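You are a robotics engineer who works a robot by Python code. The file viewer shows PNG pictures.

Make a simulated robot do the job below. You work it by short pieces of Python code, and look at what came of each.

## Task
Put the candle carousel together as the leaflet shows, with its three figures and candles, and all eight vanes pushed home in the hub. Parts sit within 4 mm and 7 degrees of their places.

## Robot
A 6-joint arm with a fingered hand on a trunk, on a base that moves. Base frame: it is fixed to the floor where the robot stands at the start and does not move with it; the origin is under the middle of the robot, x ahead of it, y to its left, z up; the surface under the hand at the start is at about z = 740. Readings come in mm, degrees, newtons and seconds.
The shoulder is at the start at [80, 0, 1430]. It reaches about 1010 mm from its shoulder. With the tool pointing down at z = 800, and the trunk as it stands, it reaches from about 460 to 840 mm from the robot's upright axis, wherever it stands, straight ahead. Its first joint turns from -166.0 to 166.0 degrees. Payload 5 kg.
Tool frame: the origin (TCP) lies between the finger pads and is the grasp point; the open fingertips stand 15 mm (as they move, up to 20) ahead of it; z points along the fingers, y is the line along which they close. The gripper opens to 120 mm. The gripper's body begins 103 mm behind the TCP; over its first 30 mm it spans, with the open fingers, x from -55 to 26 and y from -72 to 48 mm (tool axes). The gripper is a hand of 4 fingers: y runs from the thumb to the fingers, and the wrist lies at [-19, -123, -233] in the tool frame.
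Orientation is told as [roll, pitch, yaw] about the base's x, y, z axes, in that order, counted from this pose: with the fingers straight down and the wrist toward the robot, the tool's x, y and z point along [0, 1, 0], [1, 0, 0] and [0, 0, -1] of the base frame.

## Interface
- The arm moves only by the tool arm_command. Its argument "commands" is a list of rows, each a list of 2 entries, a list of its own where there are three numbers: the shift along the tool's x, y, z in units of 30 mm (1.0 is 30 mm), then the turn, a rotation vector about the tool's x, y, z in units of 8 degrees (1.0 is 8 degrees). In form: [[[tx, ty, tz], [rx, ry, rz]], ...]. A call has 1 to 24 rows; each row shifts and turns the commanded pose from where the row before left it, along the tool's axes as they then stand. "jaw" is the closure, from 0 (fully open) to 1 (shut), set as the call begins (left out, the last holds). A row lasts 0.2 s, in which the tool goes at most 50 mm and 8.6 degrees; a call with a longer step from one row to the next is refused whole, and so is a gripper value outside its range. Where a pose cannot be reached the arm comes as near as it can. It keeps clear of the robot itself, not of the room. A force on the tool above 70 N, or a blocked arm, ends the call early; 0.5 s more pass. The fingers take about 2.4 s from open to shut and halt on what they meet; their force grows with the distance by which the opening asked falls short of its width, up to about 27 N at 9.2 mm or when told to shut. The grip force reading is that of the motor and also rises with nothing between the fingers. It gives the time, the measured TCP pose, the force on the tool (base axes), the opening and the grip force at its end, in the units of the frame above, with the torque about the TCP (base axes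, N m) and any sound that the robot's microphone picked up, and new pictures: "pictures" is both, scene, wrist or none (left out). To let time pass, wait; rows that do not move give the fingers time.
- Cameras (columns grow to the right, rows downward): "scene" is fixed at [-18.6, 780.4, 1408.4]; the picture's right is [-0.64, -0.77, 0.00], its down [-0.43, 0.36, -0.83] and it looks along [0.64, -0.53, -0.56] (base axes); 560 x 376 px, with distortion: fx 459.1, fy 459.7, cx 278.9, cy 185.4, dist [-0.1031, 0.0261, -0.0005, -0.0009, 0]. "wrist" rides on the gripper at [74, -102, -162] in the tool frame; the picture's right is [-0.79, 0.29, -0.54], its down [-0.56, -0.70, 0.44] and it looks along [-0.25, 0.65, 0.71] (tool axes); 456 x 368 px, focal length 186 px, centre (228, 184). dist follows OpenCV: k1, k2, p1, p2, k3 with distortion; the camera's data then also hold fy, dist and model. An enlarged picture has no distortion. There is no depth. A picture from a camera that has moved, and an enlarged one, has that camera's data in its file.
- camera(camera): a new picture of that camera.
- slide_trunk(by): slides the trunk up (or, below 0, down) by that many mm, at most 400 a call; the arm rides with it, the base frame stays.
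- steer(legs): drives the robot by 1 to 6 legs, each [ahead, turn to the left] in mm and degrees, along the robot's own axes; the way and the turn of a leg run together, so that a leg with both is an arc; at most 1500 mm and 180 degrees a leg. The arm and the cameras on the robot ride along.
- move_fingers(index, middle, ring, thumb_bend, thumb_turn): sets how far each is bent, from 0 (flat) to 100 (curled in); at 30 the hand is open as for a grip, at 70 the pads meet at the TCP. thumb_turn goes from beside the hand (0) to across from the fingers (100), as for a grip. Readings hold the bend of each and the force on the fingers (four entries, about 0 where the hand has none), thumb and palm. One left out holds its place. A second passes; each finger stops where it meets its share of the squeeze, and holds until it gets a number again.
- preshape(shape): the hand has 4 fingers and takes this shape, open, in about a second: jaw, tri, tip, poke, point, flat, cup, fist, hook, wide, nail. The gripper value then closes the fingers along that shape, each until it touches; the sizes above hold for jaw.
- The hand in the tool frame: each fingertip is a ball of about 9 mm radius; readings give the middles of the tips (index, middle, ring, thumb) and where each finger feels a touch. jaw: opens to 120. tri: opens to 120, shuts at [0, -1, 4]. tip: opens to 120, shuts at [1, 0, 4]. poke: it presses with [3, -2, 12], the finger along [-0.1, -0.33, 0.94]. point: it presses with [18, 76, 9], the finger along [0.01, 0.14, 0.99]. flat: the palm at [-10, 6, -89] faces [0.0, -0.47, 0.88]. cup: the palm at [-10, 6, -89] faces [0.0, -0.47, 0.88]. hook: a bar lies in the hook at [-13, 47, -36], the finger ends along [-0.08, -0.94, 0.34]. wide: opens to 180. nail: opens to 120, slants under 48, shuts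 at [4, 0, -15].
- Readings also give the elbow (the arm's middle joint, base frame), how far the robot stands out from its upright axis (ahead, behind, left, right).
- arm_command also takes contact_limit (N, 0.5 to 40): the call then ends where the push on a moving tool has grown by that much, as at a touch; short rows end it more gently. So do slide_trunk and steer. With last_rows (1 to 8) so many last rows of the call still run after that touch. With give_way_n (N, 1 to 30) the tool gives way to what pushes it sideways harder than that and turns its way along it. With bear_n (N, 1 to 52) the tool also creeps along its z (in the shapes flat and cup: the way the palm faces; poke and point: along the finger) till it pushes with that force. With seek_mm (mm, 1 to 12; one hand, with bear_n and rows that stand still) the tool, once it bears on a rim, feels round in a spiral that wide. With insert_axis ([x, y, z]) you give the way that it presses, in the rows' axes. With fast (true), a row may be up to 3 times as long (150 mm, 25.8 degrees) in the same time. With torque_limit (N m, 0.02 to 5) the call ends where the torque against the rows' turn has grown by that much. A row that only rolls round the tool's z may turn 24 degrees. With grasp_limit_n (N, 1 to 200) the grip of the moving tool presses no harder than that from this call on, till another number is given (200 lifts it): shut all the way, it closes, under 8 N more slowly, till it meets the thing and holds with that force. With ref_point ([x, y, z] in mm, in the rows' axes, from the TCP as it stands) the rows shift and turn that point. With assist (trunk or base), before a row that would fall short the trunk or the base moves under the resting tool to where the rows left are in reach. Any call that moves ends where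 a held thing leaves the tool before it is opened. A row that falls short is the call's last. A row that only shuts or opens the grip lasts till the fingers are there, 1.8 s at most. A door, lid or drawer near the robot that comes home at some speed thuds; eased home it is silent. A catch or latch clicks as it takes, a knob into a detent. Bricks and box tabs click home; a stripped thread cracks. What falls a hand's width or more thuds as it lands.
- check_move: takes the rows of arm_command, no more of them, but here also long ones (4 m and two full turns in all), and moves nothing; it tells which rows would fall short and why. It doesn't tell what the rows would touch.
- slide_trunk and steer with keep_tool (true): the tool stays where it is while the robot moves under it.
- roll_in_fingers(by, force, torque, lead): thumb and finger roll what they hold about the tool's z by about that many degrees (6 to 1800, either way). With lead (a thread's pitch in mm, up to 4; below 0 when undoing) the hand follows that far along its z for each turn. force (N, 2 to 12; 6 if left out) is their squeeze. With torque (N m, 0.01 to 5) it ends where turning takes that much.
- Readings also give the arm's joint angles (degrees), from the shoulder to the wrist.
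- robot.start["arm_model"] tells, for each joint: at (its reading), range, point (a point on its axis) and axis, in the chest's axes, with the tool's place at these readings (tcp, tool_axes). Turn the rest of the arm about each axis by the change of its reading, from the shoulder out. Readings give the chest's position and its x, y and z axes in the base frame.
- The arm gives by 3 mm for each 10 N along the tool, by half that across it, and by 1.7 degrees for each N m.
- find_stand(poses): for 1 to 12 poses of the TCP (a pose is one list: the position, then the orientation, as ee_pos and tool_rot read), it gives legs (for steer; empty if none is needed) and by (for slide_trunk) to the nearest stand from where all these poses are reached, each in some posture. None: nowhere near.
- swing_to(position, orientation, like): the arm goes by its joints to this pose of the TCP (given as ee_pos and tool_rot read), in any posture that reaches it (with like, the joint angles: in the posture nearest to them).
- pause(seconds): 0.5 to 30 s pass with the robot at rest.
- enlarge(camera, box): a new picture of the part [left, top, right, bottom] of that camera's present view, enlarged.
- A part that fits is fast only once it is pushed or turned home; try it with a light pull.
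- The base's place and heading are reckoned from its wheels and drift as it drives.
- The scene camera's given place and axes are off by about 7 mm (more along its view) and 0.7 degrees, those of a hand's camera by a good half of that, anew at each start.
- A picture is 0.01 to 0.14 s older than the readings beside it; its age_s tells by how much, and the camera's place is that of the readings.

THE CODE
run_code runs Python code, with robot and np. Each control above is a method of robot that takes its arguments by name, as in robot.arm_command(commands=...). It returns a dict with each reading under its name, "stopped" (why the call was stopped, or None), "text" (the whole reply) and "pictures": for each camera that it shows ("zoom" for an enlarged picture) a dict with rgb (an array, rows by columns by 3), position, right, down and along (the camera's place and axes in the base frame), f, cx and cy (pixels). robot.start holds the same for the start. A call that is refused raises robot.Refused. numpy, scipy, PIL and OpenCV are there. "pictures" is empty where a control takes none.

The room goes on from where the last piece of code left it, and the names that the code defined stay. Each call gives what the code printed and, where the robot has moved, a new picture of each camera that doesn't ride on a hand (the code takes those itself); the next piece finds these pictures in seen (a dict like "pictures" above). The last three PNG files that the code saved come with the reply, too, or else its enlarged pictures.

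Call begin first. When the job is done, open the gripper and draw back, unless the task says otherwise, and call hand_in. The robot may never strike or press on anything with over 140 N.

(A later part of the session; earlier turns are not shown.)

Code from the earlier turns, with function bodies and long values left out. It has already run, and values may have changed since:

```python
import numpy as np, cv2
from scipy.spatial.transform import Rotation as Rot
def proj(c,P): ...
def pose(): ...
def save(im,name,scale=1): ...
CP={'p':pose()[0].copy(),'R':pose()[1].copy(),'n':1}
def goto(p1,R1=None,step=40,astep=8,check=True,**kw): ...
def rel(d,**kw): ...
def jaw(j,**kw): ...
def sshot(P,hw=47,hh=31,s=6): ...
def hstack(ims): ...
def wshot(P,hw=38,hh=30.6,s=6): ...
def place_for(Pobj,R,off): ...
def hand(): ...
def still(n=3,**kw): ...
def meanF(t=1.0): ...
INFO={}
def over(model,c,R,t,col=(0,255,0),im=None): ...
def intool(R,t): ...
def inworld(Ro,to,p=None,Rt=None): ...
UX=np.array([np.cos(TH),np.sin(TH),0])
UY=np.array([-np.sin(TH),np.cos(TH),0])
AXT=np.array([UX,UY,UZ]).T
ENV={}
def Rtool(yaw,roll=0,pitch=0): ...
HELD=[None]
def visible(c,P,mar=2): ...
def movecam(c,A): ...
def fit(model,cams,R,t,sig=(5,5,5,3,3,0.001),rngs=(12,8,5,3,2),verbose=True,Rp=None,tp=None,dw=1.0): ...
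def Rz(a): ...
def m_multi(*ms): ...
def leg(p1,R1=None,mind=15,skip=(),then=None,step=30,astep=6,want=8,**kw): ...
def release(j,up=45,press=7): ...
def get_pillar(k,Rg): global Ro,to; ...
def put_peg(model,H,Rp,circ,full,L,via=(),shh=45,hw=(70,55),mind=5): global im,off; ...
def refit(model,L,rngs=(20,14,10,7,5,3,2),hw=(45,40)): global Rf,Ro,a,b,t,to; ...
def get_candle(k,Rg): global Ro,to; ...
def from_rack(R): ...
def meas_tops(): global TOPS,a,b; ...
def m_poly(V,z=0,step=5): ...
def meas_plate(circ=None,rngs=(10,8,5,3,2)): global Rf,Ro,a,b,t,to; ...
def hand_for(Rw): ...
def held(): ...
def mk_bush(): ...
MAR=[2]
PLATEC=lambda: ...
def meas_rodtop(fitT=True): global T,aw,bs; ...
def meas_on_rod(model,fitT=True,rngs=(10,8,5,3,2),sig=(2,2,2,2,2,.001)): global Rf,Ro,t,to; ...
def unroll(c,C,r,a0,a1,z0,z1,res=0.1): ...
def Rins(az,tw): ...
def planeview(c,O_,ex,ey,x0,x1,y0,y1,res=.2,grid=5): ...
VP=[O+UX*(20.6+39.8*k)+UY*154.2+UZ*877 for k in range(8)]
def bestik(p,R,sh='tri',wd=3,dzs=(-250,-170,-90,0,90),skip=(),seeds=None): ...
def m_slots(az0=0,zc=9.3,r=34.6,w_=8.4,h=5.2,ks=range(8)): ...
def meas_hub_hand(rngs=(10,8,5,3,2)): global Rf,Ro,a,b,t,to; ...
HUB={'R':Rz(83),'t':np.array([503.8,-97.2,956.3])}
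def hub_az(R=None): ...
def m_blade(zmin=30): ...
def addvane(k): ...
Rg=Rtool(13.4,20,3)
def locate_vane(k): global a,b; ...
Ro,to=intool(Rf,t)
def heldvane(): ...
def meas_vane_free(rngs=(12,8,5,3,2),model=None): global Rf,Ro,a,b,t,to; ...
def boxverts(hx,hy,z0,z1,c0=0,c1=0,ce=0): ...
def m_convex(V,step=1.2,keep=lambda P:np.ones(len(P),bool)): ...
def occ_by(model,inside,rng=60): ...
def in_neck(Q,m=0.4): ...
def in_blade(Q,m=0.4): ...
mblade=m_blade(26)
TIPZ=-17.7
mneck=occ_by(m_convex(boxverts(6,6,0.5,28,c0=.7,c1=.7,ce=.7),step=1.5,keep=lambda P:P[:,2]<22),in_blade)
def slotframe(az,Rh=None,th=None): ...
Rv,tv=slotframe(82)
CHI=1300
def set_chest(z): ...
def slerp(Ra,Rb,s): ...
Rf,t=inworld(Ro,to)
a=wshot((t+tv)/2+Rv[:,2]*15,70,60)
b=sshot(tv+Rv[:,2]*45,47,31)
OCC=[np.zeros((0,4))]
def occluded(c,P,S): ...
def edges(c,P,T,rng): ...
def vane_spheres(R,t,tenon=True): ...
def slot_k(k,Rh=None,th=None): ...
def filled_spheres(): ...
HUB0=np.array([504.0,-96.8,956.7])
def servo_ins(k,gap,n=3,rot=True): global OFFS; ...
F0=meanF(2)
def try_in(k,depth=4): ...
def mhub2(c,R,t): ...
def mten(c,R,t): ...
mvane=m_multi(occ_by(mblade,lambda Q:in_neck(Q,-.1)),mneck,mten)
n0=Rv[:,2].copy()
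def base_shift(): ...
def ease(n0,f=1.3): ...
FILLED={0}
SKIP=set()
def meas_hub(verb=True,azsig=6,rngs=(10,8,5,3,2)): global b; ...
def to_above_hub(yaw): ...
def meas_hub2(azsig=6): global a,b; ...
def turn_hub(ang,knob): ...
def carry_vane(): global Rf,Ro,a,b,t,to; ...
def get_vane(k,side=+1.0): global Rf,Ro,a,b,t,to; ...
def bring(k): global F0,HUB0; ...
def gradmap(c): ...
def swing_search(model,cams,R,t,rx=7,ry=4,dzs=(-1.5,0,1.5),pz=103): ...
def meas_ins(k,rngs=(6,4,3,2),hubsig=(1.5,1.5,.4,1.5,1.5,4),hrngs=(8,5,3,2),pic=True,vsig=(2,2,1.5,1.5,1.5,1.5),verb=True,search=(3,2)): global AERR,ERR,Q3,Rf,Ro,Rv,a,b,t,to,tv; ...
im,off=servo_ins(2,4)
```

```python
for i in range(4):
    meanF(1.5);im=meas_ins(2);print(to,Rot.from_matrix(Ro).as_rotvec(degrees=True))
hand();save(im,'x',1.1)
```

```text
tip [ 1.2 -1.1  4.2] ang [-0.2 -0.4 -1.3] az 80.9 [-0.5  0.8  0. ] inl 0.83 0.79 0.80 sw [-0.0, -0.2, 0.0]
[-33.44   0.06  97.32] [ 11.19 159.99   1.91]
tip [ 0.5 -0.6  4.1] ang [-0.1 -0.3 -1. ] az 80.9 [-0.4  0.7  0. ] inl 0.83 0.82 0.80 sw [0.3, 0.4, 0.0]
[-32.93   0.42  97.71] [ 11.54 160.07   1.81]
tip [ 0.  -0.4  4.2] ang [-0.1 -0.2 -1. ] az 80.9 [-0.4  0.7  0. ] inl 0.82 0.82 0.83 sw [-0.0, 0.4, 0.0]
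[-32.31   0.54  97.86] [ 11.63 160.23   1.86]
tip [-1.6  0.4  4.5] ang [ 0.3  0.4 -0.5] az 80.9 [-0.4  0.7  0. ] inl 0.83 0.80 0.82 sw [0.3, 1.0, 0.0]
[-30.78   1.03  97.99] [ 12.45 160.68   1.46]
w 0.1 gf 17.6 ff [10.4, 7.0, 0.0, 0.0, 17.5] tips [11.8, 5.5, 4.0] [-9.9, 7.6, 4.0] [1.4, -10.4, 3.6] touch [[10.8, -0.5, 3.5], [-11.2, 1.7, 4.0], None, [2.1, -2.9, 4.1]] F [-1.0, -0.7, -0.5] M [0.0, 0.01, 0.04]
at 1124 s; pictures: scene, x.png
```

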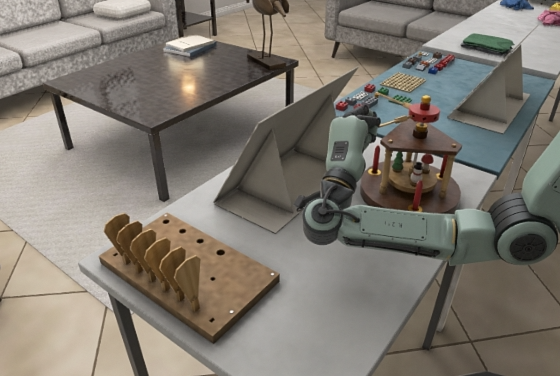

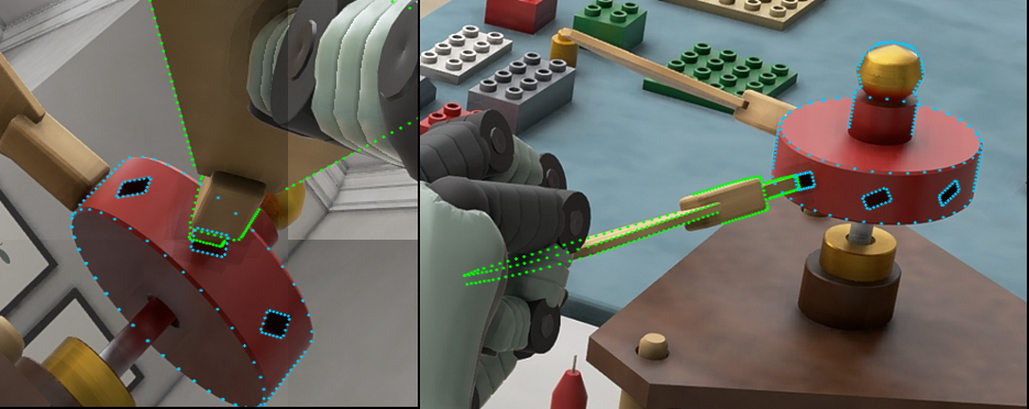

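```python
def tipw(): return t+Rf[:,2]*TIPZ
def enter(k,tries=6):
    global off,im,SKIP
    off=0.4*off+0.6*(tipw()-CP['p'])
    for i in range(tries):
        Rv0,tv0=slot_k(k)
        r=goto(tv0-Rv0[:,2]*4-off,step=1.5,contact_limit=1.8,check=False);F=meanF(.5)-F0
        SKIP={k};im=meas_ins(k);print('  try',i,'stop',r['stopped'] is not None,'F',(Rv.T@F).round(1))
        if ERR[2]<-1.8 and abs(ERR[:2]).max()<1.5 and Q3[2]>0.68: return True
        SKIP=set()
        rel(Rv0[:,2]*(4.5-min(ERR[2],0)+max(0,-(HUB['t']-HUB0)@Rv0[:,2])),step=3,check=False);meanF(.5);meas_ins(k,pic=False)
        if np.linalg.norm(AERR)>2.5: _,off=servo_ins(k,4,n=2)
        off=0.5*off+0.5*(tipw()-CP['p'])
    return False
def push_home(k):
    global im,n0
    n0=slot_k(k)[0][:,2].copy()
    for i in range(12):
        left=ERR[2]+17
        r=rel(-n0*(4 if left>5 else 2 if left>1 else 1.3),step=1.3,contact_limit=3,check=False);F=meanF(.7)-F0
        im=meas_ins(k,verb=False);print('  depth %.1f'%ERR[2],'F',(Rv.T@F).round(1),'ang',AERR.round(1),'hub',(HUB['t']-HUB0).round(1),'inl %.2f'%Q3[2])
        if F@n0>2.0: break
    return F@n0,ERR[2]
if enter(2): print(push_home(2))
save(im,'x',1.1)
```

```text
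tip [-0.7  0.3 -3.4] ang [-1.5  0.3  1.3] az 81.2 [-0.5  0.8 -0. ] inl 0.82 0.63 0.74 sw [-1.5, 0.7, 1.5]
  try 0 stop False F [-0.2  0.2 -0. ]
  depth -7.6 F [ 0.  -0.1 -0.3] ang [-0.1  0.1 -0.3] hub [-0.5  0.8 -0. ] inl 0.87
  depth -11.7 F [0.3 0.3 0. ] ang [-1.8  0.9  1.1] hub [-0.6  0.6 -0. ] inl 0.78
  depth -14.9 F [-0.2  0.1 -0. ] ang [-1.4  1.   2.6] hub [-0.6  0.6 -0. ] inl 0.79
  depth -16.0 F [ 0.2 -0.1 -0.2] ang [-2.   0.7  1. ] hub [-0.5  0.6  0. ] inl 0.82
  depth -16.7 F [-0.4  0.2  0.2] ang [-1.9 -0.2  1. ] hub [-0.7 -0.4  0.1] inl 0.82
  depth -16.7 F [ 0.3 -0.1  0.1] ang [-1.8 -0.6  1. ] hub [-0.9 -1.3  0.2] inl 0.81
  depth -17.4 F [0.  0.  0.4] ang [-1.7 -0.8  3.9] hub [-1.9 -2.7  0.3] inl 0.70
  depth -17.1 F [-0.  -0.1  0.5] ang [-0.8 -1.1  1.1] hub [-2.6 -2.8  0.3] inl 0.71
  depth -16.8 F [-0.   0.4  1.9] ang [-0.6 -0.3 -2.2] hub [-2.4 -3.3  0.4] inl 0.84
  depth -16.9 F [-0.2  0.7  4.3] ang [-0.4 -0.5 -2. ] hub [-3.  -3.7  0.4] inl 0.84
(np.float64(4.348829516352101), np.float64(-16.911366253208993))
at 1142 s; pictures: scene, x.png
```

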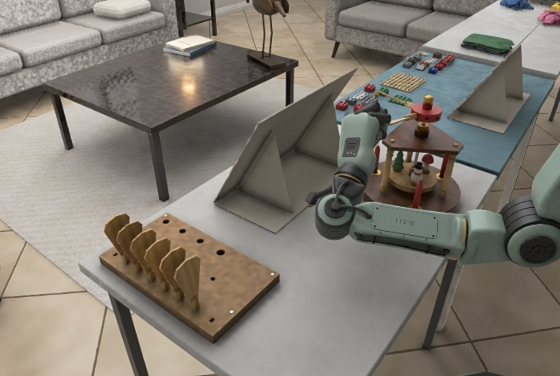

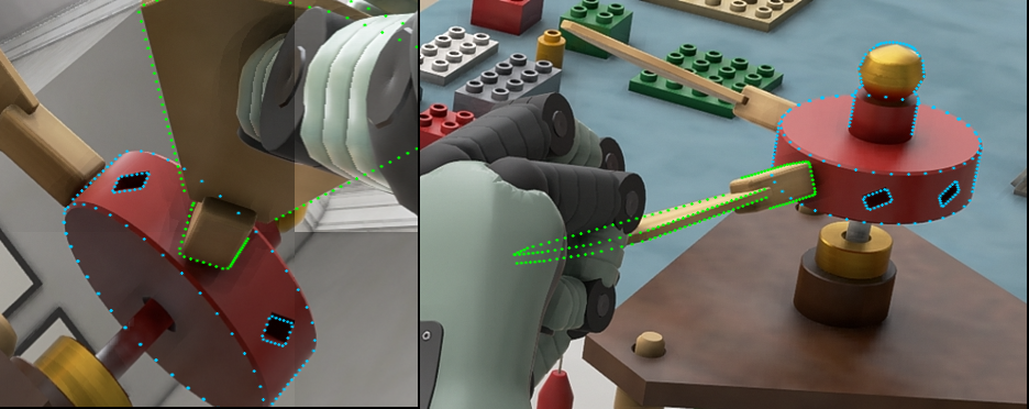

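```python
def let_go(k):
    global SKIP
    print('eased to',ease(n0,2.2))
    jaw(0.82);HELD[0]=None
    r=rel(n0*45,step=5,contact_limit=3)
    if r['stopped']:
        print('stopped on retreat',meanF(.6));hand();raise RuntimeError('retreat')
    FILLED.add(k);SKIP=set();meanF(1)
    HUB['t']=HUB['t']+n0*2.5;HUB['R']=Rz(hub_az())
    return meas_hub()
def next_slot(k,target=81.5):
    ang=(target-(hub_az()+45*k)+180)%360-180
    to_above_hub(35 if ang<0 else -50);jaw(0.68)
    Rw,tw,im=meas_hub2();ang=(target-(hub_az()+45*k)+180)%360-180
    turn_hub(ang,(HUB['t']+tw)/2+HUB['R'][:,2]*38)
    Rw,tw,im=meas_hub2();return im
let_go(2)
save(next_slot(4),'x',.6)
save(get_vane(6),'y',.5)
```

```text
eased to 0.7072664475160438
hub [ 503.69 -100.84  956.87] az -9.6 lean [1.87 0.97] inl 0.80
trunk -110 chest 1207.2
trunk 220 chest 1424.9
trunk 70 chest 1493.6
trunk 35 chest 1528.2
hub [ 503.36 -100.64  956.93] az -9.7 lean [2.23 1.27] inl 0.78 by wrist [ 502.03 -101.77  957.62] 0.71
w 13.0 gf 4.8 ff [2.3, 4.2, 0.0, 0.1, 5.7] tips [10.7, 15.7, 5.6] [-11.0, 16.0, 5.8] [-0.1, -16.5, 4.2] touch [[7.9, 10.0, 4.1], [-8.6, 9.6, 4.7], None, [-0.4, -9.0, 3.4]] F [0.0, -0.2, 0.4] M [-0.03, 0.0, 0.01]
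turned None [0.4, -0.5, -53.6] [ 0.2  -0.45  0.44]
w 12.5 gf 6.2 ff [2.3, 4.9, 0.0, 0.0, 6.5] tips [12.0, 16.2, 3.1] [-11.0, 16.0, 5.8] [-0.1, -16.5, 4.2] touch [[7.8, 10.0, 3.9], [-8.3, 10.4, 5.1], None, [0.7, -8.9, 4.1]] F [0.3, 0.1, 0.3] M [0.01, 0.02, 0.03]
hub [504.42 -99.77 957.04] az -98.3 lean [ 1.09 -1.68] inl 0.80 by wrist [ 504.11 -100.47  957.8 ] 0.74
trunk -220 chest 1312.6
top by scene [-1.16  0.62 -0.06] 0.77 by wrist [1.24 0.13 0.17] 0.82
w 0.0 gf 17.5 ff [7.3, 9.9, 0.1, 0.0, 17.1] tips [11.8, 7.8, 5.0] [-9.7, 7.0, 5.2] [2.0, -9.4, 3.1] touch [[11.4, 1.7, 3.9], [-10.4, 0.5, 4.7], None, [-0.7, -2.3, 4.3]] F [0.3, -0.1, -0.2] M [-0.01, -0.02, 0.01]
trunk 70 chest 1379.5
inl 0.70 [-33.61 -11.53  96.83] [ -3.88 160.05   8.47]
w 0.0 gf 17.6 ff [7.2, 10.1, 0.0, 0.1, 17.3] tips [10.9, 8.3, 3.4] [-8.9, 5.4, 4.4] [2.0, -9.4, 3.1] touch [[11.2, 2.2, 3.7], [-9.6, -0.8, 4.2], None, [0.3, -2.3, 4.0]] F [0.2, -0.3, -0.4] M [0.02, 0.03, -0.01]
at 1215 s; pictures: scene, x.png, y.png
```

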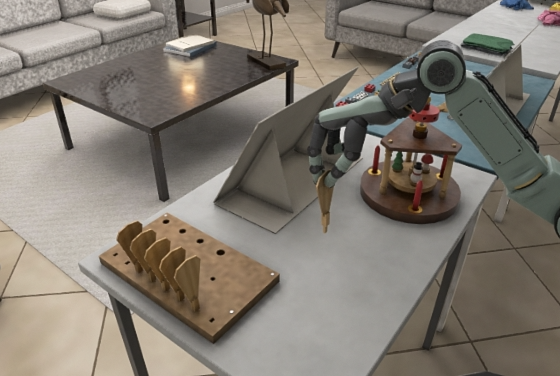

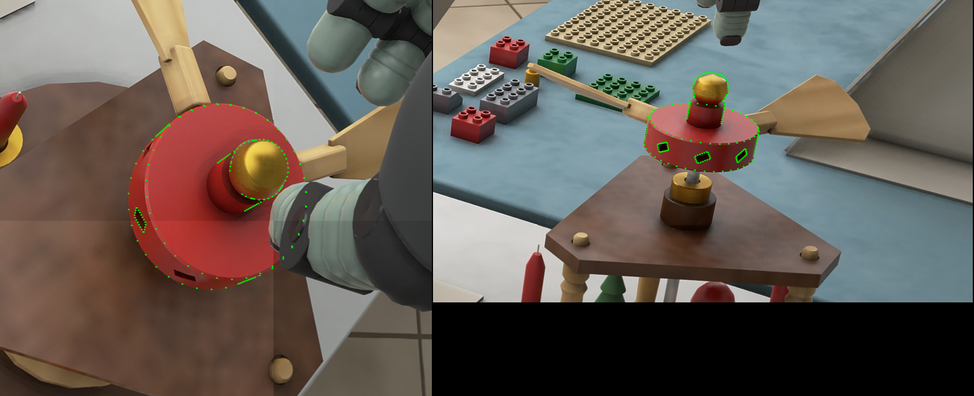

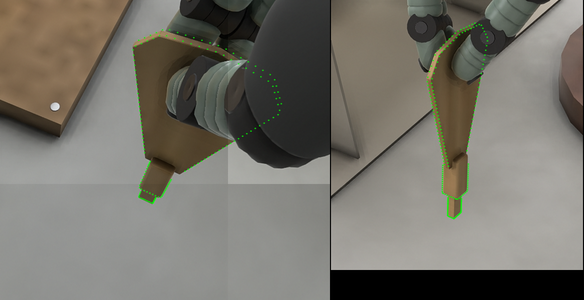

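```python
import inspect
print(FILLED, hub_az())
```

```text
{0, 2} -98.2659863833757
at 1215 s; pictures: none, as the robot has not moved
```

```python
k=4
im=bring(k); meas_ins(k,search=(7,4)); im,off=servo_ins(k,4)
save(im,'x',1.1)
```

```text
hub [ 504.99 -100.9   956.87] az -97.8 lean [ 0.41 -0.36] inl 0.78
tip [-0.2 -2.8 31. ] ang [ 0.9 -0.  -3. ] az 81.7 [-0.4  0.8  0. ] inl 0.80 0.79 0.84 sw [-0.9, 0.7, 1.5]
tip [-0.2 -2.8 31. ] ang [ 0.9  0.  -3.1] az 81.7 [-0.6  0.8  0. ] inl 0.80 0.75 0.84 sw [-0.1, -0.1, 0.0]
tip [-4.2  1.5 11.9] ang [1.1 1.6 2.3] az 81.7 [-0.3  0.8  0. ] inl 0.83 0.72 0.83 sw [0.9, 1.0, 1.5]
tip [-2.7  0.4  4.8] ang [-0.2 -0.1  0.1] az 81.7 [-0.5  0.8  0. ] inl 0.79 0.84 0.84 sw [-1.5, 0.1, -1.5]
tip [-1.8 -0.1  3.4] ang [-0.2 -0.   0.2] az 81.8 [-0.4  0.8  0. ] inl 0.79 0.80 0.87 sw [0.6, 0.1, 1.5]
at 1232 s; pictures: scene, x.png
```

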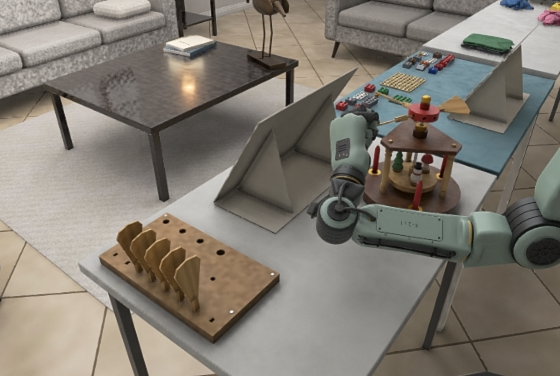

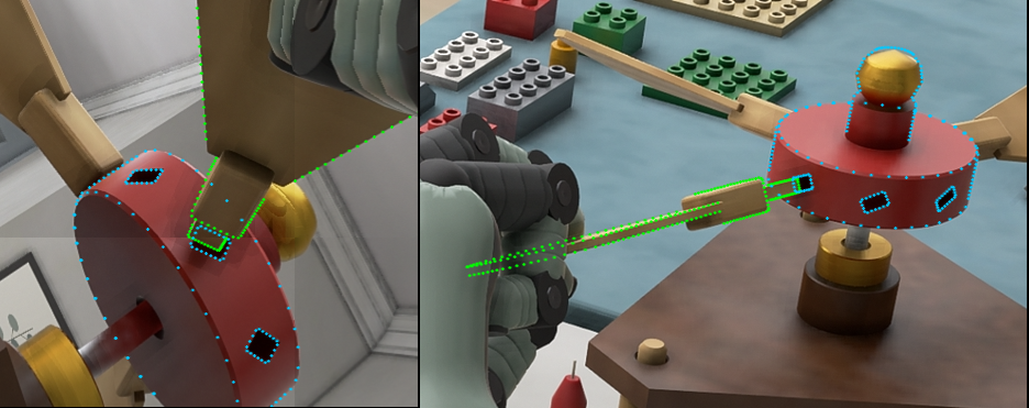

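```python
if enter(k): print(push_home(k))
save(im,'x',1.1)
```

```text
tip [ 0.2  1.1 -3.6] ang [-2.2 -0.9 -0.4] az 83.4 [-0.9  0.8 -0.1] inl 0.82 0.71 0.94 sw [0.3, -1.1, 0.0]
  try 0 stop False F [-0.4 -0.1 -0. ]
  depth -5.8 F [-0.2  0.1  0. ] ang [-3.  -2.7 -0.7] hub [-1.5 -0.1 -0. ] inl 0.91
  depth -10.4 F [-0.  -0.1  0.3] ang [-3.3 -3.2 -1.1] hub [-1.6 -0.4  0. ] inl 0.92
  depth -14.5 F [-0.1  0.  -0. ] ang [-2.4 -2.5 -0.8] hub [-1.5 -0.3  0. ] inl 0.94
  depth -16.5 F [0.  0.5 0.7] ang [-2.1 -1.8 -1. ] hub [-1.5 -0.5  0. ] inl 0.93
  depth -17.0 F [ 0.  -0.2  0.3] ang [-1.2 -1.5 -0.5] hub [-1.5 -1.4  0.1] inl 0.85
  depth -16.6 F [-0.2  0.4  0.6] ang [-1.4 -2.1 -1.1] hub [-2.  -2.   0.2] inl 0.89
  depth -16.6 F [-0.3 -0.1  0.6] ang [-1.3 -1.7 -1.2] hub [-2.2 -2.4  0.2] inl 0.92
  depth -16.8 F [-0.2  0.1  1. ] ang [-2.4 -1.2 -0.8] hub [-2.8 -3.1  0.3] inl 0.82
  depth -16.7 F [-0.3 -0.   1.6] ang [-2.4 -0.9  0. ] hub [-2.9 -3.4  0.3] inl 0.78
  depth -16.8 F [-0.2 -0.   4.4] ang [-1.3 -0.5 -0.9] hub [-2.5 -3.9  0.4] inl 0.86
(np.float64(4.3509341021228325), np.float64(-16.772320159443712))
at 1249 s; pictures: scene, x.png
```

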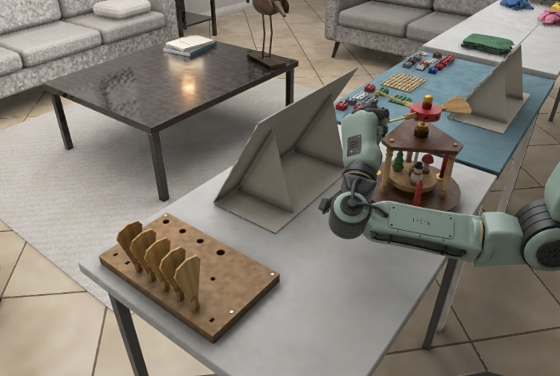

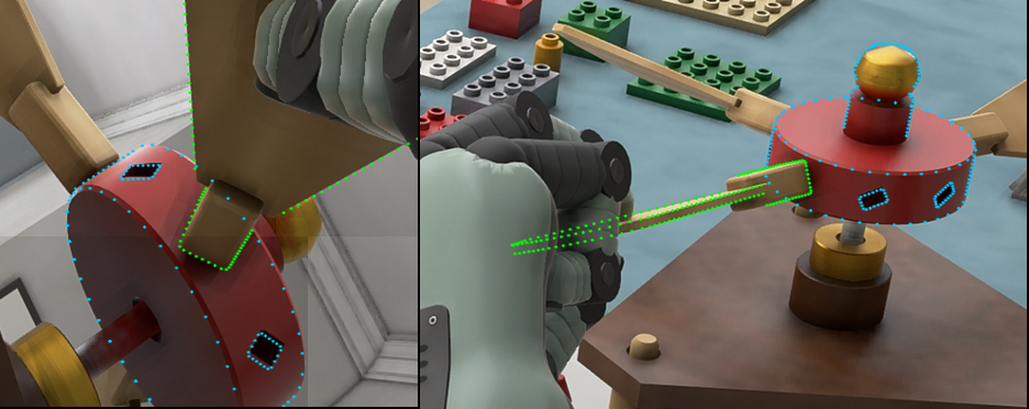

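```python
im=let_go(k);save(im,'y',.7)
save(next_slot(6),'x',.6)
```

```text
eased to 1.45576100424654
hub [ 504.24 -101.29  956.81] az -98.5 lean [ 1.51 -0.63] inl 0.84
trunk 110 chest 1425.8
trunk 70 chest 1495.1
trunk 35 chest 1530.9
hub [ 504.13 -101.28  956.86] az -98.8 lean [ 1.81 -0.81] inl 0.83 by wrist [ 502.56 -103.21  958.24] 0.72
w 11.4 gf 5.4 ff [1.6, 5.4, 0.1, 0.0, 5.9] tips [12.4, 13.0, 3.9] [-11.1, 16.1, 4.9] [1.2, -18.1, 4.1] touch [[5.8, 8.8, 3.9], [-7.0, 10.9, 5.6], None, [0.0, -10.4, 3.5]] F [0.2, -0.4, 1.7] M [-0.02, -0.01, -0.01]
turned None [0.5, -0.2, -54.6] [ 0.17  0.04 -0.29]
w 13.0 gf 6.0 ff [2.3, 5.9, 0.0, 0.0, 6.9] tips [10.4, 12.4, 4.4] [-11.7, 16.2, 5.6] [1.2, -18.1, 4.1] touch [[4.8, 8.7, 4.6], [-7.8, 11.0, 5.3], None, [0.3, -9.1, 4.0]] F [1.2, -0.6, -0.1] M [0.01, 0.02, 0.01]
hub [ 504.04 -101.69  956.91] az 166.2 lean [-0.8  -2.18] inl 0.81 by wrist [ 503.24 -101.87  958.07] 0.67
at 1288 s; pictures: scene, y.png, x.png
```

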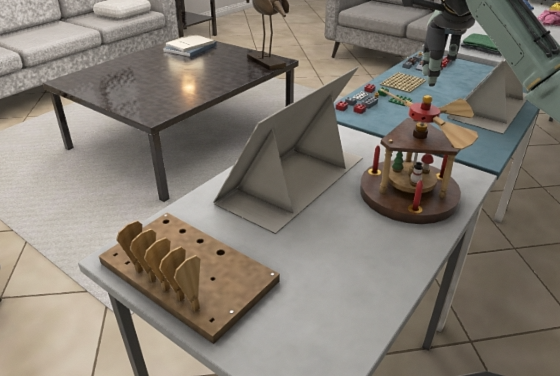

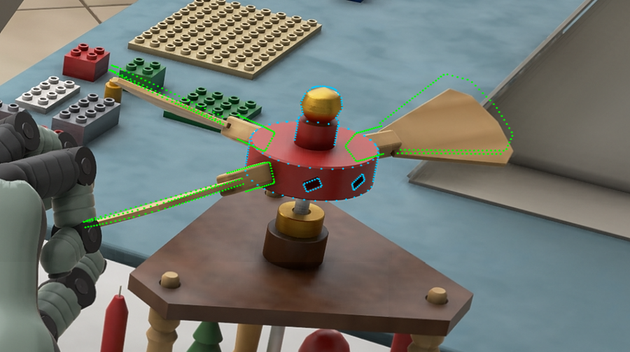

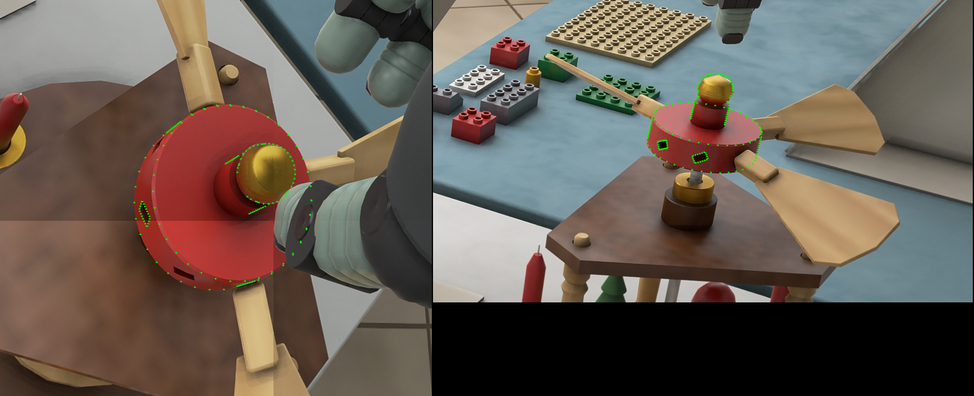

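```python
save(get_vane(5),'y',.6)
```

```text
trunk -110 chest 1421.7
top by scene [-0.4  -0.34 -0.  ] 0.74 by wrist [-0.2  -1.17  0.01] 1.00
w 1.0 gf 18.8 ff [8.3, 7.7, 0.1, 0.0, 15.9] tips [10.9, 7.9, 3.7] [-11.0, 7.6, 4.2] [-0.4, -8.0, 2.6] touch [[10.4, 2.0, 3.9], [-10.0, 2.7, 3.4], None, [0.5, -1.3, 2.6]] F [-0.1, -1.0, 0.0] M [0.04, 0.02, -0.01]
inl 0.66 [-32.3   -9.07  93.49] [  1.06 159.23   8.44]
w 0.9 gf 18.2 ff [7.9, 7.7, 0.0, 0.0, 15.5] tips [10.9, 7.9, 3.7] [-11.0, 7.6, 4.2] [-0.4, -8.0, 2.6] touch [[11.0, 2.2, 4.6], [-10.8, 2.1, 3.4], None, [-0.9, -0.3, 2.8]] F [-0.3, 1.2, 0.3] M [0.01, -0.02, 0.02]
at 1318 s; pictures: scene, y.png
```

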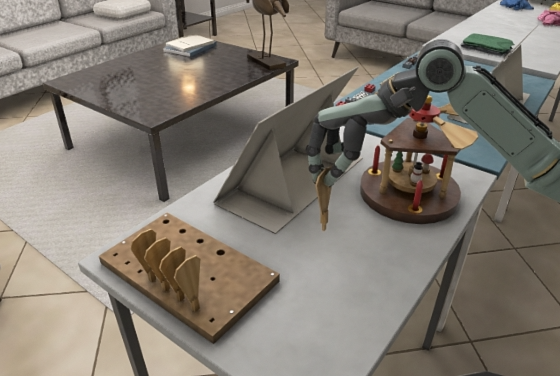

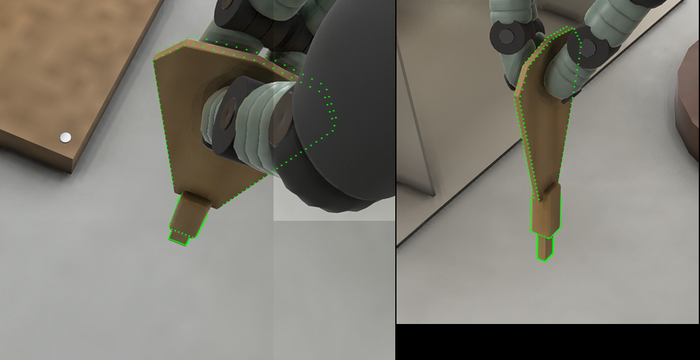

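```python
def push_home(k):
    global im,n0
    n0=slot_k(k)[0][:,2].copy()
    for i in range(14):
        left=ERR[2]+17
        r=rel(-n0*(4 if left>5 else 2 if left>1 else 1.1),step=1.3,contact_limit=2.5,check=False);F=meanF(.7)-F0
        im=meas_ins(k,verb=False);print('  depth %.1f'%ERR[2],'F',(Rv.T@F).round(1),'ang',AERR.round(1),'hub',(HUB['t']-HUB0).round(1),'inl %.2f'%Q3[2])
        if F@n0>2.0 or (F@n0>1.3 and ERR[2]<-16.4): break
    return F@n0,ERR[2]
k=6
im=bring(k); meas_ins(k,search=(7,4)); im,off=servo_ins(k,4)
save(im,'x',1.1)
```

```text
hub [ 504.22 -102.85  956.85] az 166.2 lean [ 0.05 -0.75] inl 0.71
tip [-6.3 -3.1 27.9] ang [ 1.6  0.3 -0.4] az 436.1 [ 0.1  0.9 -0.1] inl 0.84 0.74 0.83 sw [-0.6, 1.0, 1.5]
tip [-6.3 -3.1 27.9] ang [ 1.6  0.5 -0.5] az 436.0 [ 0.1  0.9 -0. ] inl 0.83 0.70 0.78 sw [-0.1, 0.2, 0.0]
tip [2.5 0.3 6.9] ang [ 0.1 -0.6 -0.1] az 436.2 [ 0.1  0.8 -0.1] inl 0.82 0.69 0.79 sw [-0.0, 0.1, 0.0]
tip [1.7 0.7 5.3] ang [ 0.  -0.5 -0.7] az 436.2 [ 0.1  0.9 -0.1] inl 0.83 0.69 0.76 sw [-0.3, 0.1, -1.5]
tip [ 1.1 -0.2  3.9] ang [ 0.1 -0.8 -0.4] az 436.2 [ 0.   1.  -0.1] inl 0.83 0.84 0.80 sw [-0.0, 0.1, 0.0]
at 1335 s; pictures: scene, x.png
```

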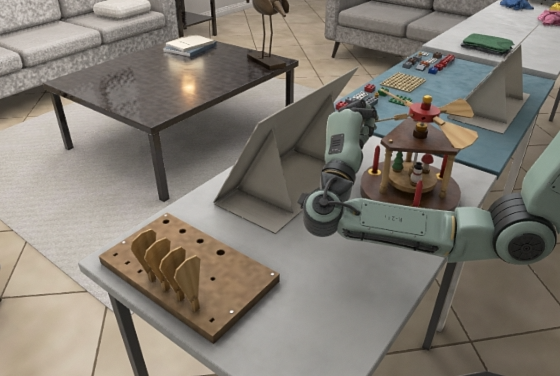

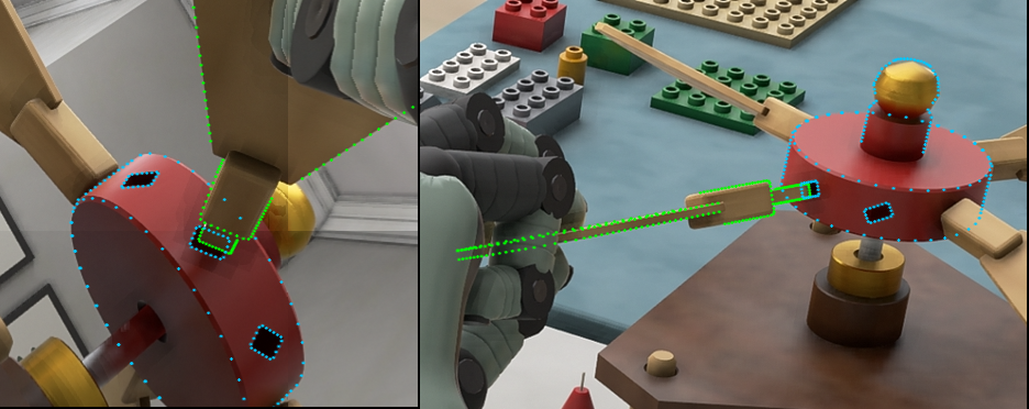

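```python
if enter(k): print(push_home(k))
save(im,'x',1.1)
```

```text
tip [-0.4  0.6 -1.1] ang [ 0.2 -0.6 -0.1] az 436.4 [ 0.   0.9 -0.1] inl 0.83 0.73 0.76 sw [0.3, 0.4, 0.0]
  try 0 stop False F [-0.3 -0.  -0.1]
tip [-0.4  0.7  4.5] ang [ 0.2 -0.7 -0. ] az 436.2 [ 0.1  0.9 -0.1] inl 0.81 0.79 0.78 sw [-0.0, -0.8, 0.0]
tip [ 0.   0.5 -2.9] ang [ 0.4 -0.5 -0. ] az 436.3 [ 0.   0.9 -0.1] inl 0.82 0.63 0.86 sw [-0.0, 0.7, 0.0]
  try 1 stop False F [-0.4 -0.  -0. ]
  depth -6.6 F [-0.   0.1 -0.1] ang [ 0.4 -0.  -0.1] hub [-0.   0.9 -0.1] inl 0.79
  depth -11.4 F [-0.5 -0.1 -0.1] ang [ 0.6  0.  -0.5] hub [ 0.1  0.9 -0.1] inl 0.77
  depth -14.9 F [-0.6  0.  -0.3] ang [ 0.1 -0.  -0.9] hub [-0.1  0.9 -0.1] inl 0.77
  depth -16.7 F [-0.4 -0.1  0.4] ang [ 0.4 -0.3 -0.8] hub [-0.1  0.6 -0.1] inl 0.81
  depth -16.5 F [-0.6 -0.2  0.2] ang [ 1.3 -0.2  0.1] hub [-0.8 -0.3 -0. ] inl 0.83
  depth -16.7 F [-0.3  0.2  0.5] ang [-0.  -0.4 -0.8] hub [-1.6 -1.7  0.1] inl 0.80
  depth -16.7 F [-0.6  0.2  0.5] ang [-0.1 -0.5 -1.1] hub [-1.7 -1.7  0.1] inl 0.80
  depth -16.9 F [-0.6 -0.1  2.2] ang [-0.5  0.  -0.9] hub [-2.5 -2.5  0.2] inl 0.81
(np.float64(2.205414883463905), np.float64(-16.87964451099258))
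at 1352 s; pictures: scene, x.png
```

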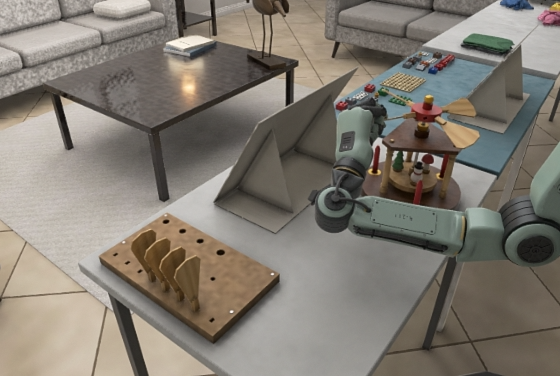

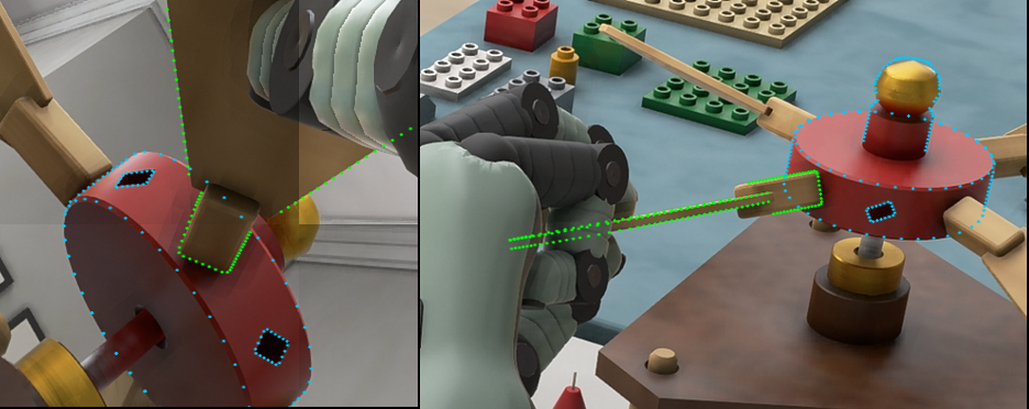

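```python
im=let_go(k);save(im,'y',.7)
save(next_slot(7),'x',.6)
```

```text
eased to 2.081882164934045
hub [ 504.07 -102.51  956.86] az 165.5 lean [ 0.16 -0.09] inl 0.80
trunk 110 chest 1420.8
trunk 70 chest 1492.0
trunk 35 chest 1528.0
hub [ 503.81 -102.45  956.9 ] az 165.5 lean [ 0.15 -0.1 ] inl 0.84 by wrist [ 501.28 -105.16  957.48] 0.71
w 16.7 gf 5.8 ff [2.3, 3.2, 0.1, 0.1, 4.7] tips [11.5, 15.5, 3.9] [-11.2, 15.4, 4.4] [1.3, -17.8, 3.1] touch [[5.7, 10.8, 3.7], [-6.7, 10.7, 4.3], None, [-0.1, -9.9, 2.1]] F [-0.2, 0.5, 0.3] M [-0.01, 0.01, -0.05]
turned None [0.5, -0.1, -4.1] [ 0.06  0.38 -0.24]
w 17.3 gf 5.6 ff [2.4, 3.3, 0.0, 0.0, 4.7] tips [11.5, 15.5, 3.9] [-11.2, 15.4, 4.4] [1.3, -17.8, 3.1] touch [[5.8, 11.1, 4.2], [-7.5, 11.3, 3.7], None, [0.3, -10.2, 3.2]] F [-0.2, 0.9, 0.3] M [0.01, -0.06, -0.01]
hub [ 503.07 -101.93  956.93] az 125.2 lean [-0.2   0.31] inl 0.71 by wrist [ 502.14 -102.96  957.38] 0.67
at 1386 s; pictures: scene, y.png, x.png
```

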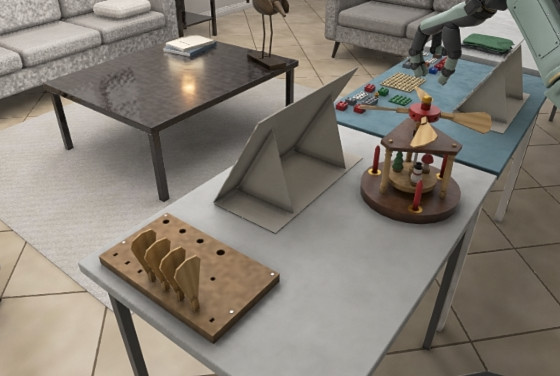

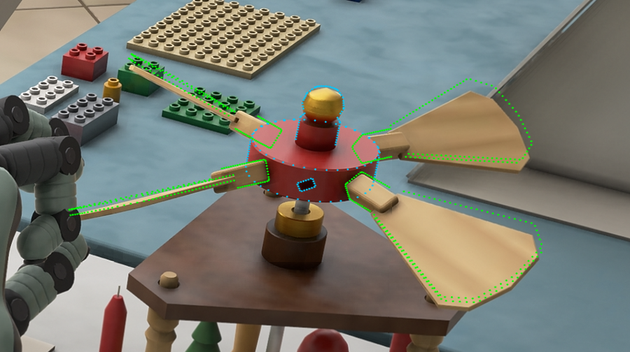

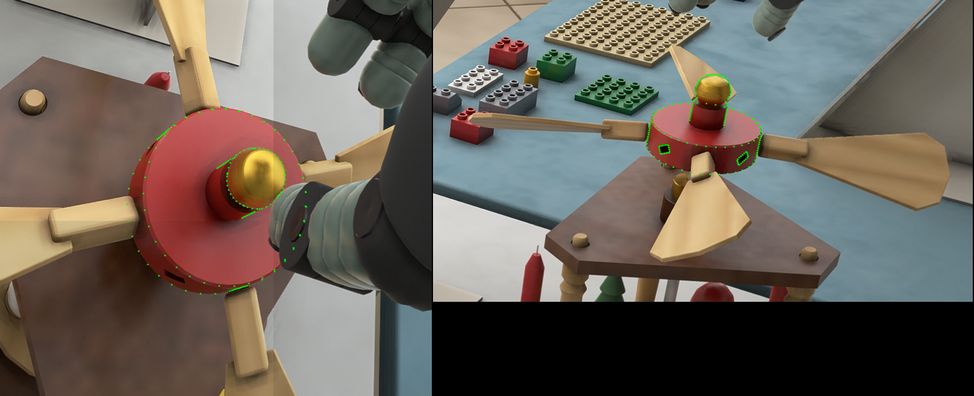

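```python
save(get_vane(4),'y',.6)
```

```text
trunk -70 chest 1461.4
top by scene [-0.37 -0.29  0.01] 0.77 by wrist [0.2  1.03 0.01] 0.86
w 2.5 gf 17.9 ff [7.3, 7.1, 0.0, 0.0, 14.4] tips [10.3, 8.7, 4.1] [-10.3, 8.3, 4.4] [0.0, -10.0, 2.2] touch [[11.0, 2.4, 4.3], [-10.7, 1.3, 3.4], None, [0.0, -1.9, 3.2]] F [0.6, 0.6, 1.0] M [-0.01, -0.02, 0.01]
trunk -70 chest 1389.9
inl 0.78 [-38.88  -8.16  95.98] [  2.43 159.44   7.31]
w 1.5 gf 17.8 ff [7.5, 6.5, 0.1, 0.1, 14.0] tips [9.4, 6.5, 3.9] [-11.9, 8.3, 3.9] [-0.8, -9.5, 2.6] touch [[9.5, 1.2, 3.0], [-11.4, 1.1, 3.3], None, [-0.8, -2.3, 3.5]] F [-0.2, -0.2, 0.7] M [0.05, 0.01, 0.0]
at 1415 s; pictures: scene, y.png
```

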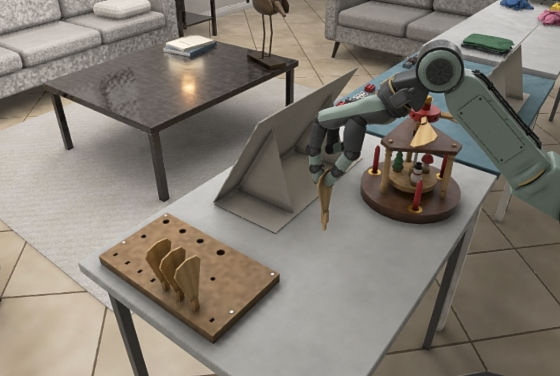

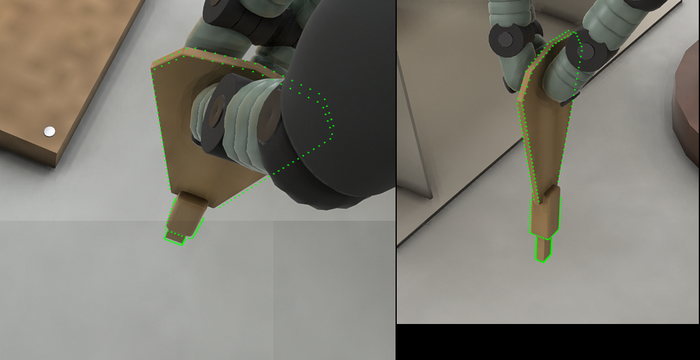

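```python
k=7
im=bring(k); im=meas_ins(k,search=(7,4))
save(im,'x',1.1)
save(sshot(HUB['t']+[10,70,0],150,100)['rgb'],'y',.7)
save(robot.camera(camera='wrist')['pictures']['wrist']['rgb'],'z',1.5)
```

```text
hub [ 502.98 -102.17  956.81] az 125.8 lean [0.25 0.24] inl 0.80
tip [ 2.5  0.1 32. ] ang [-1.  -0.5  2.9] az 440.4 [0.  0.4 0.1] inl 0.75 0.59 0.75 sw [-1.5, 1.0, 1.5]
tip [ 2.9  0.  32.5] ang [-0.6  0.3  3.7] az 440.2 [0.1 0.3 0.1] inl 0.74 0.59 0.83 sw [0.5, 0.2, 0.0]
at 1428 s; pictures: scene, x.png, y.png, z.png
```

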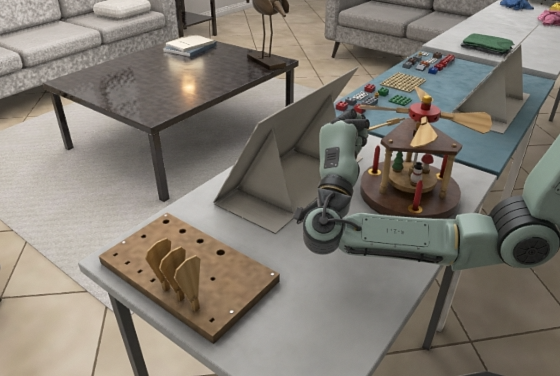

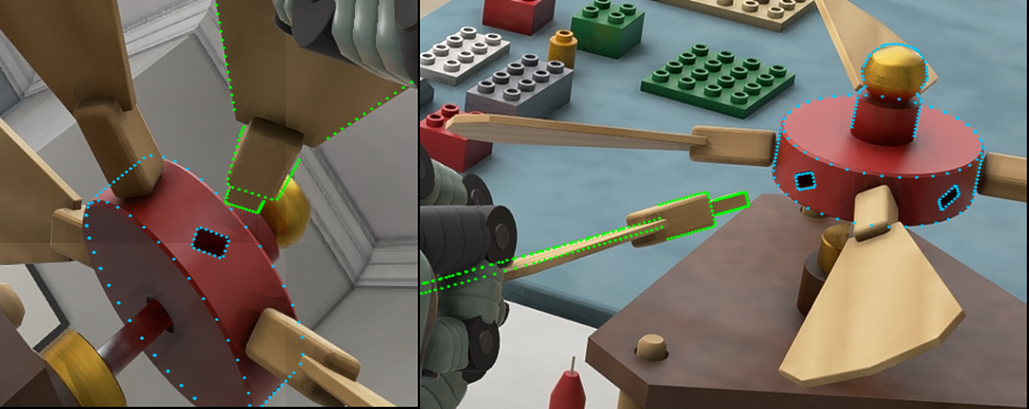

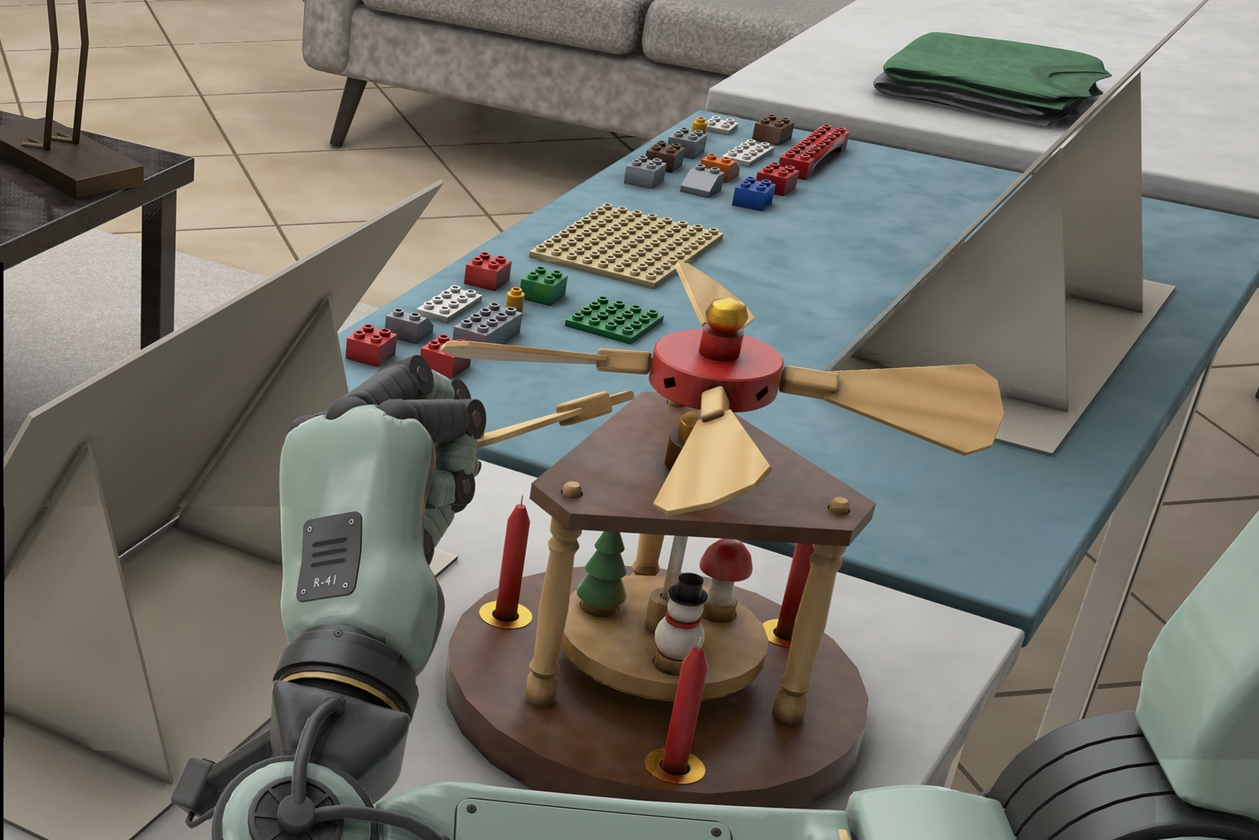

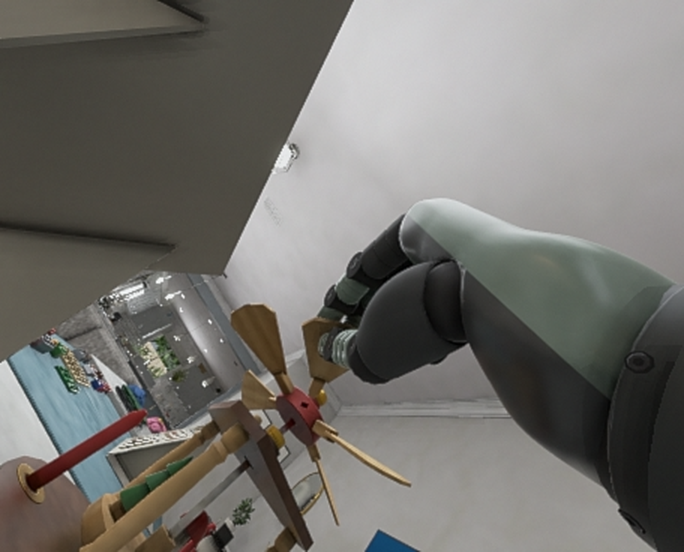

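```python
im,off=servo_ins(k,4)
save(im,'x',1.1)
save(sshot(HUB['t']+[10,70,0],110,70)['rgb'],'y',.7)
```

```text
tip [-1.7 -0.6 13.5] ang [ 0.1 -1.  -0.3] az 440.3 [0.2 0.3 0.1] inl 0.73 0.76 0.73 sw [-0.3, -0.5, 0.0]
tip [-0.4  0.4  4.1] ang [-0.1  0.1 -0.1] az 441.1 [0.2 0.3 0. ] inl 0.81 0.72 0.81 sw [0.3, -0.2, -1.5]
tip [-4.8 -0.2  3.1] ang [ 1.2  3.  -1.5] az 440.5 [0.2 0.3 0. ] inl 0.75 0.65 0.88 sw [0.6, 1.9, 0.0]
at 1432 s; pictures: scene, x.png, y.png
```

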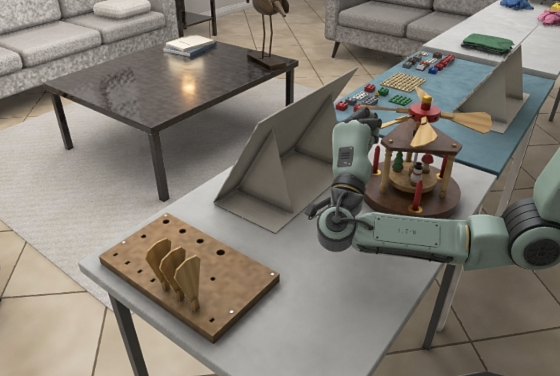

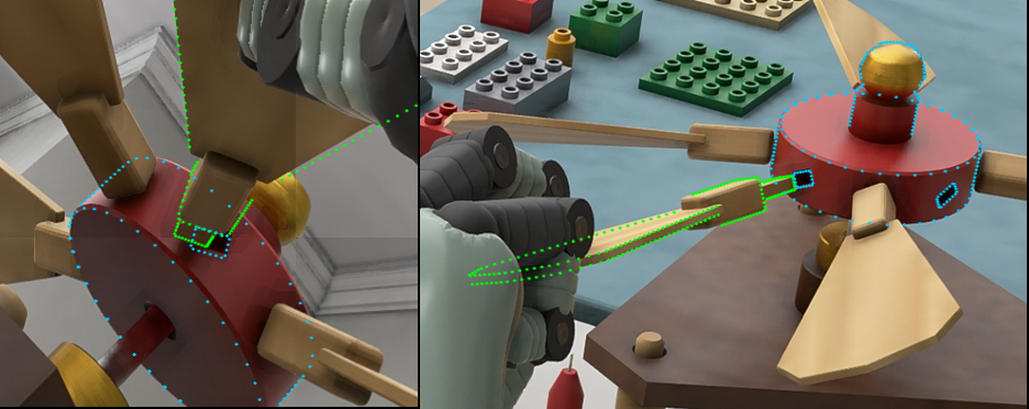

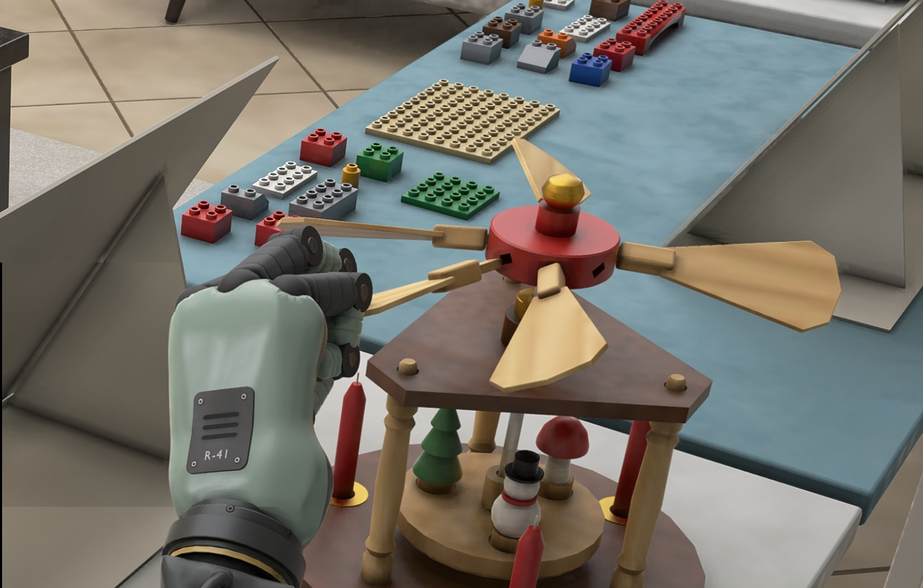

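```python
hand();meas_ins(k,search=(7,4));im,off=servo_ins(k,4)
save(im,'x',1.1);hand()
```

```text
w 2.5 gf 17.9 ff [7.0, 7.0, 0.0, 0.1, 14.3] tips [10.9, 7.6, 3.7] [-12.2, 7.8, 4.0] [0.2, -8.5, 2.9] touch [[11.1, 0.6, 2.8], [-11.9, 1.0, 2.4], None, [-0.2, -2.1, 3.1]] F [0.0, 0.8, -0.5] M [0.0, 0.0, 0.02]
tip [-5.  -0.3  3. ] ang [ 1.   2.6 -2.9] az 440.5 [0.2 0.3 0.1] inl 0.72 0.82 0.91 sw [-0.1, -0.1, 0.0]
tip [ 0.2 -0.8 13.4] ang [ 0.2 -0.1 -0.8] az 440.2 [0.2 0.3 0.1] inl 0.71 0.78 0.91 sw [-0.6, 0.4, 0.0]
tip [-0.4 -0.7  5.6] ang [-0.5  0.1  0.1] az 440.5 [0.2 0.3 0.1] inl 0.74 0.67 0.89 sw [0.3, 0.4, -1.5]
tip [1.3 0.2 4.5] ang [-1.5 -1.  -1.8] az 441.2 [0.1 0.3 0. ] inl 0.80 0.61 0.82 sw [-0.3, -1.1, 1.5]
w 3.3 gf 18.0 ff [7.1, 7.1, 0.1, 0.0, 14.4] tips [11.2, 6.8, 3.7] [-13.4, 7.2, 3.7] [-0.7, -8.4, 1.8] touch [[10.9, 1.4, 2.9], [-12.7, 1.0, 3.0], None, [0.0, -1.0, 3.3]] F [0.7, -0.8, -0.4] M [0.0, -0.03, -0.01]
at 1436 s; pictures: scene, x.png
```

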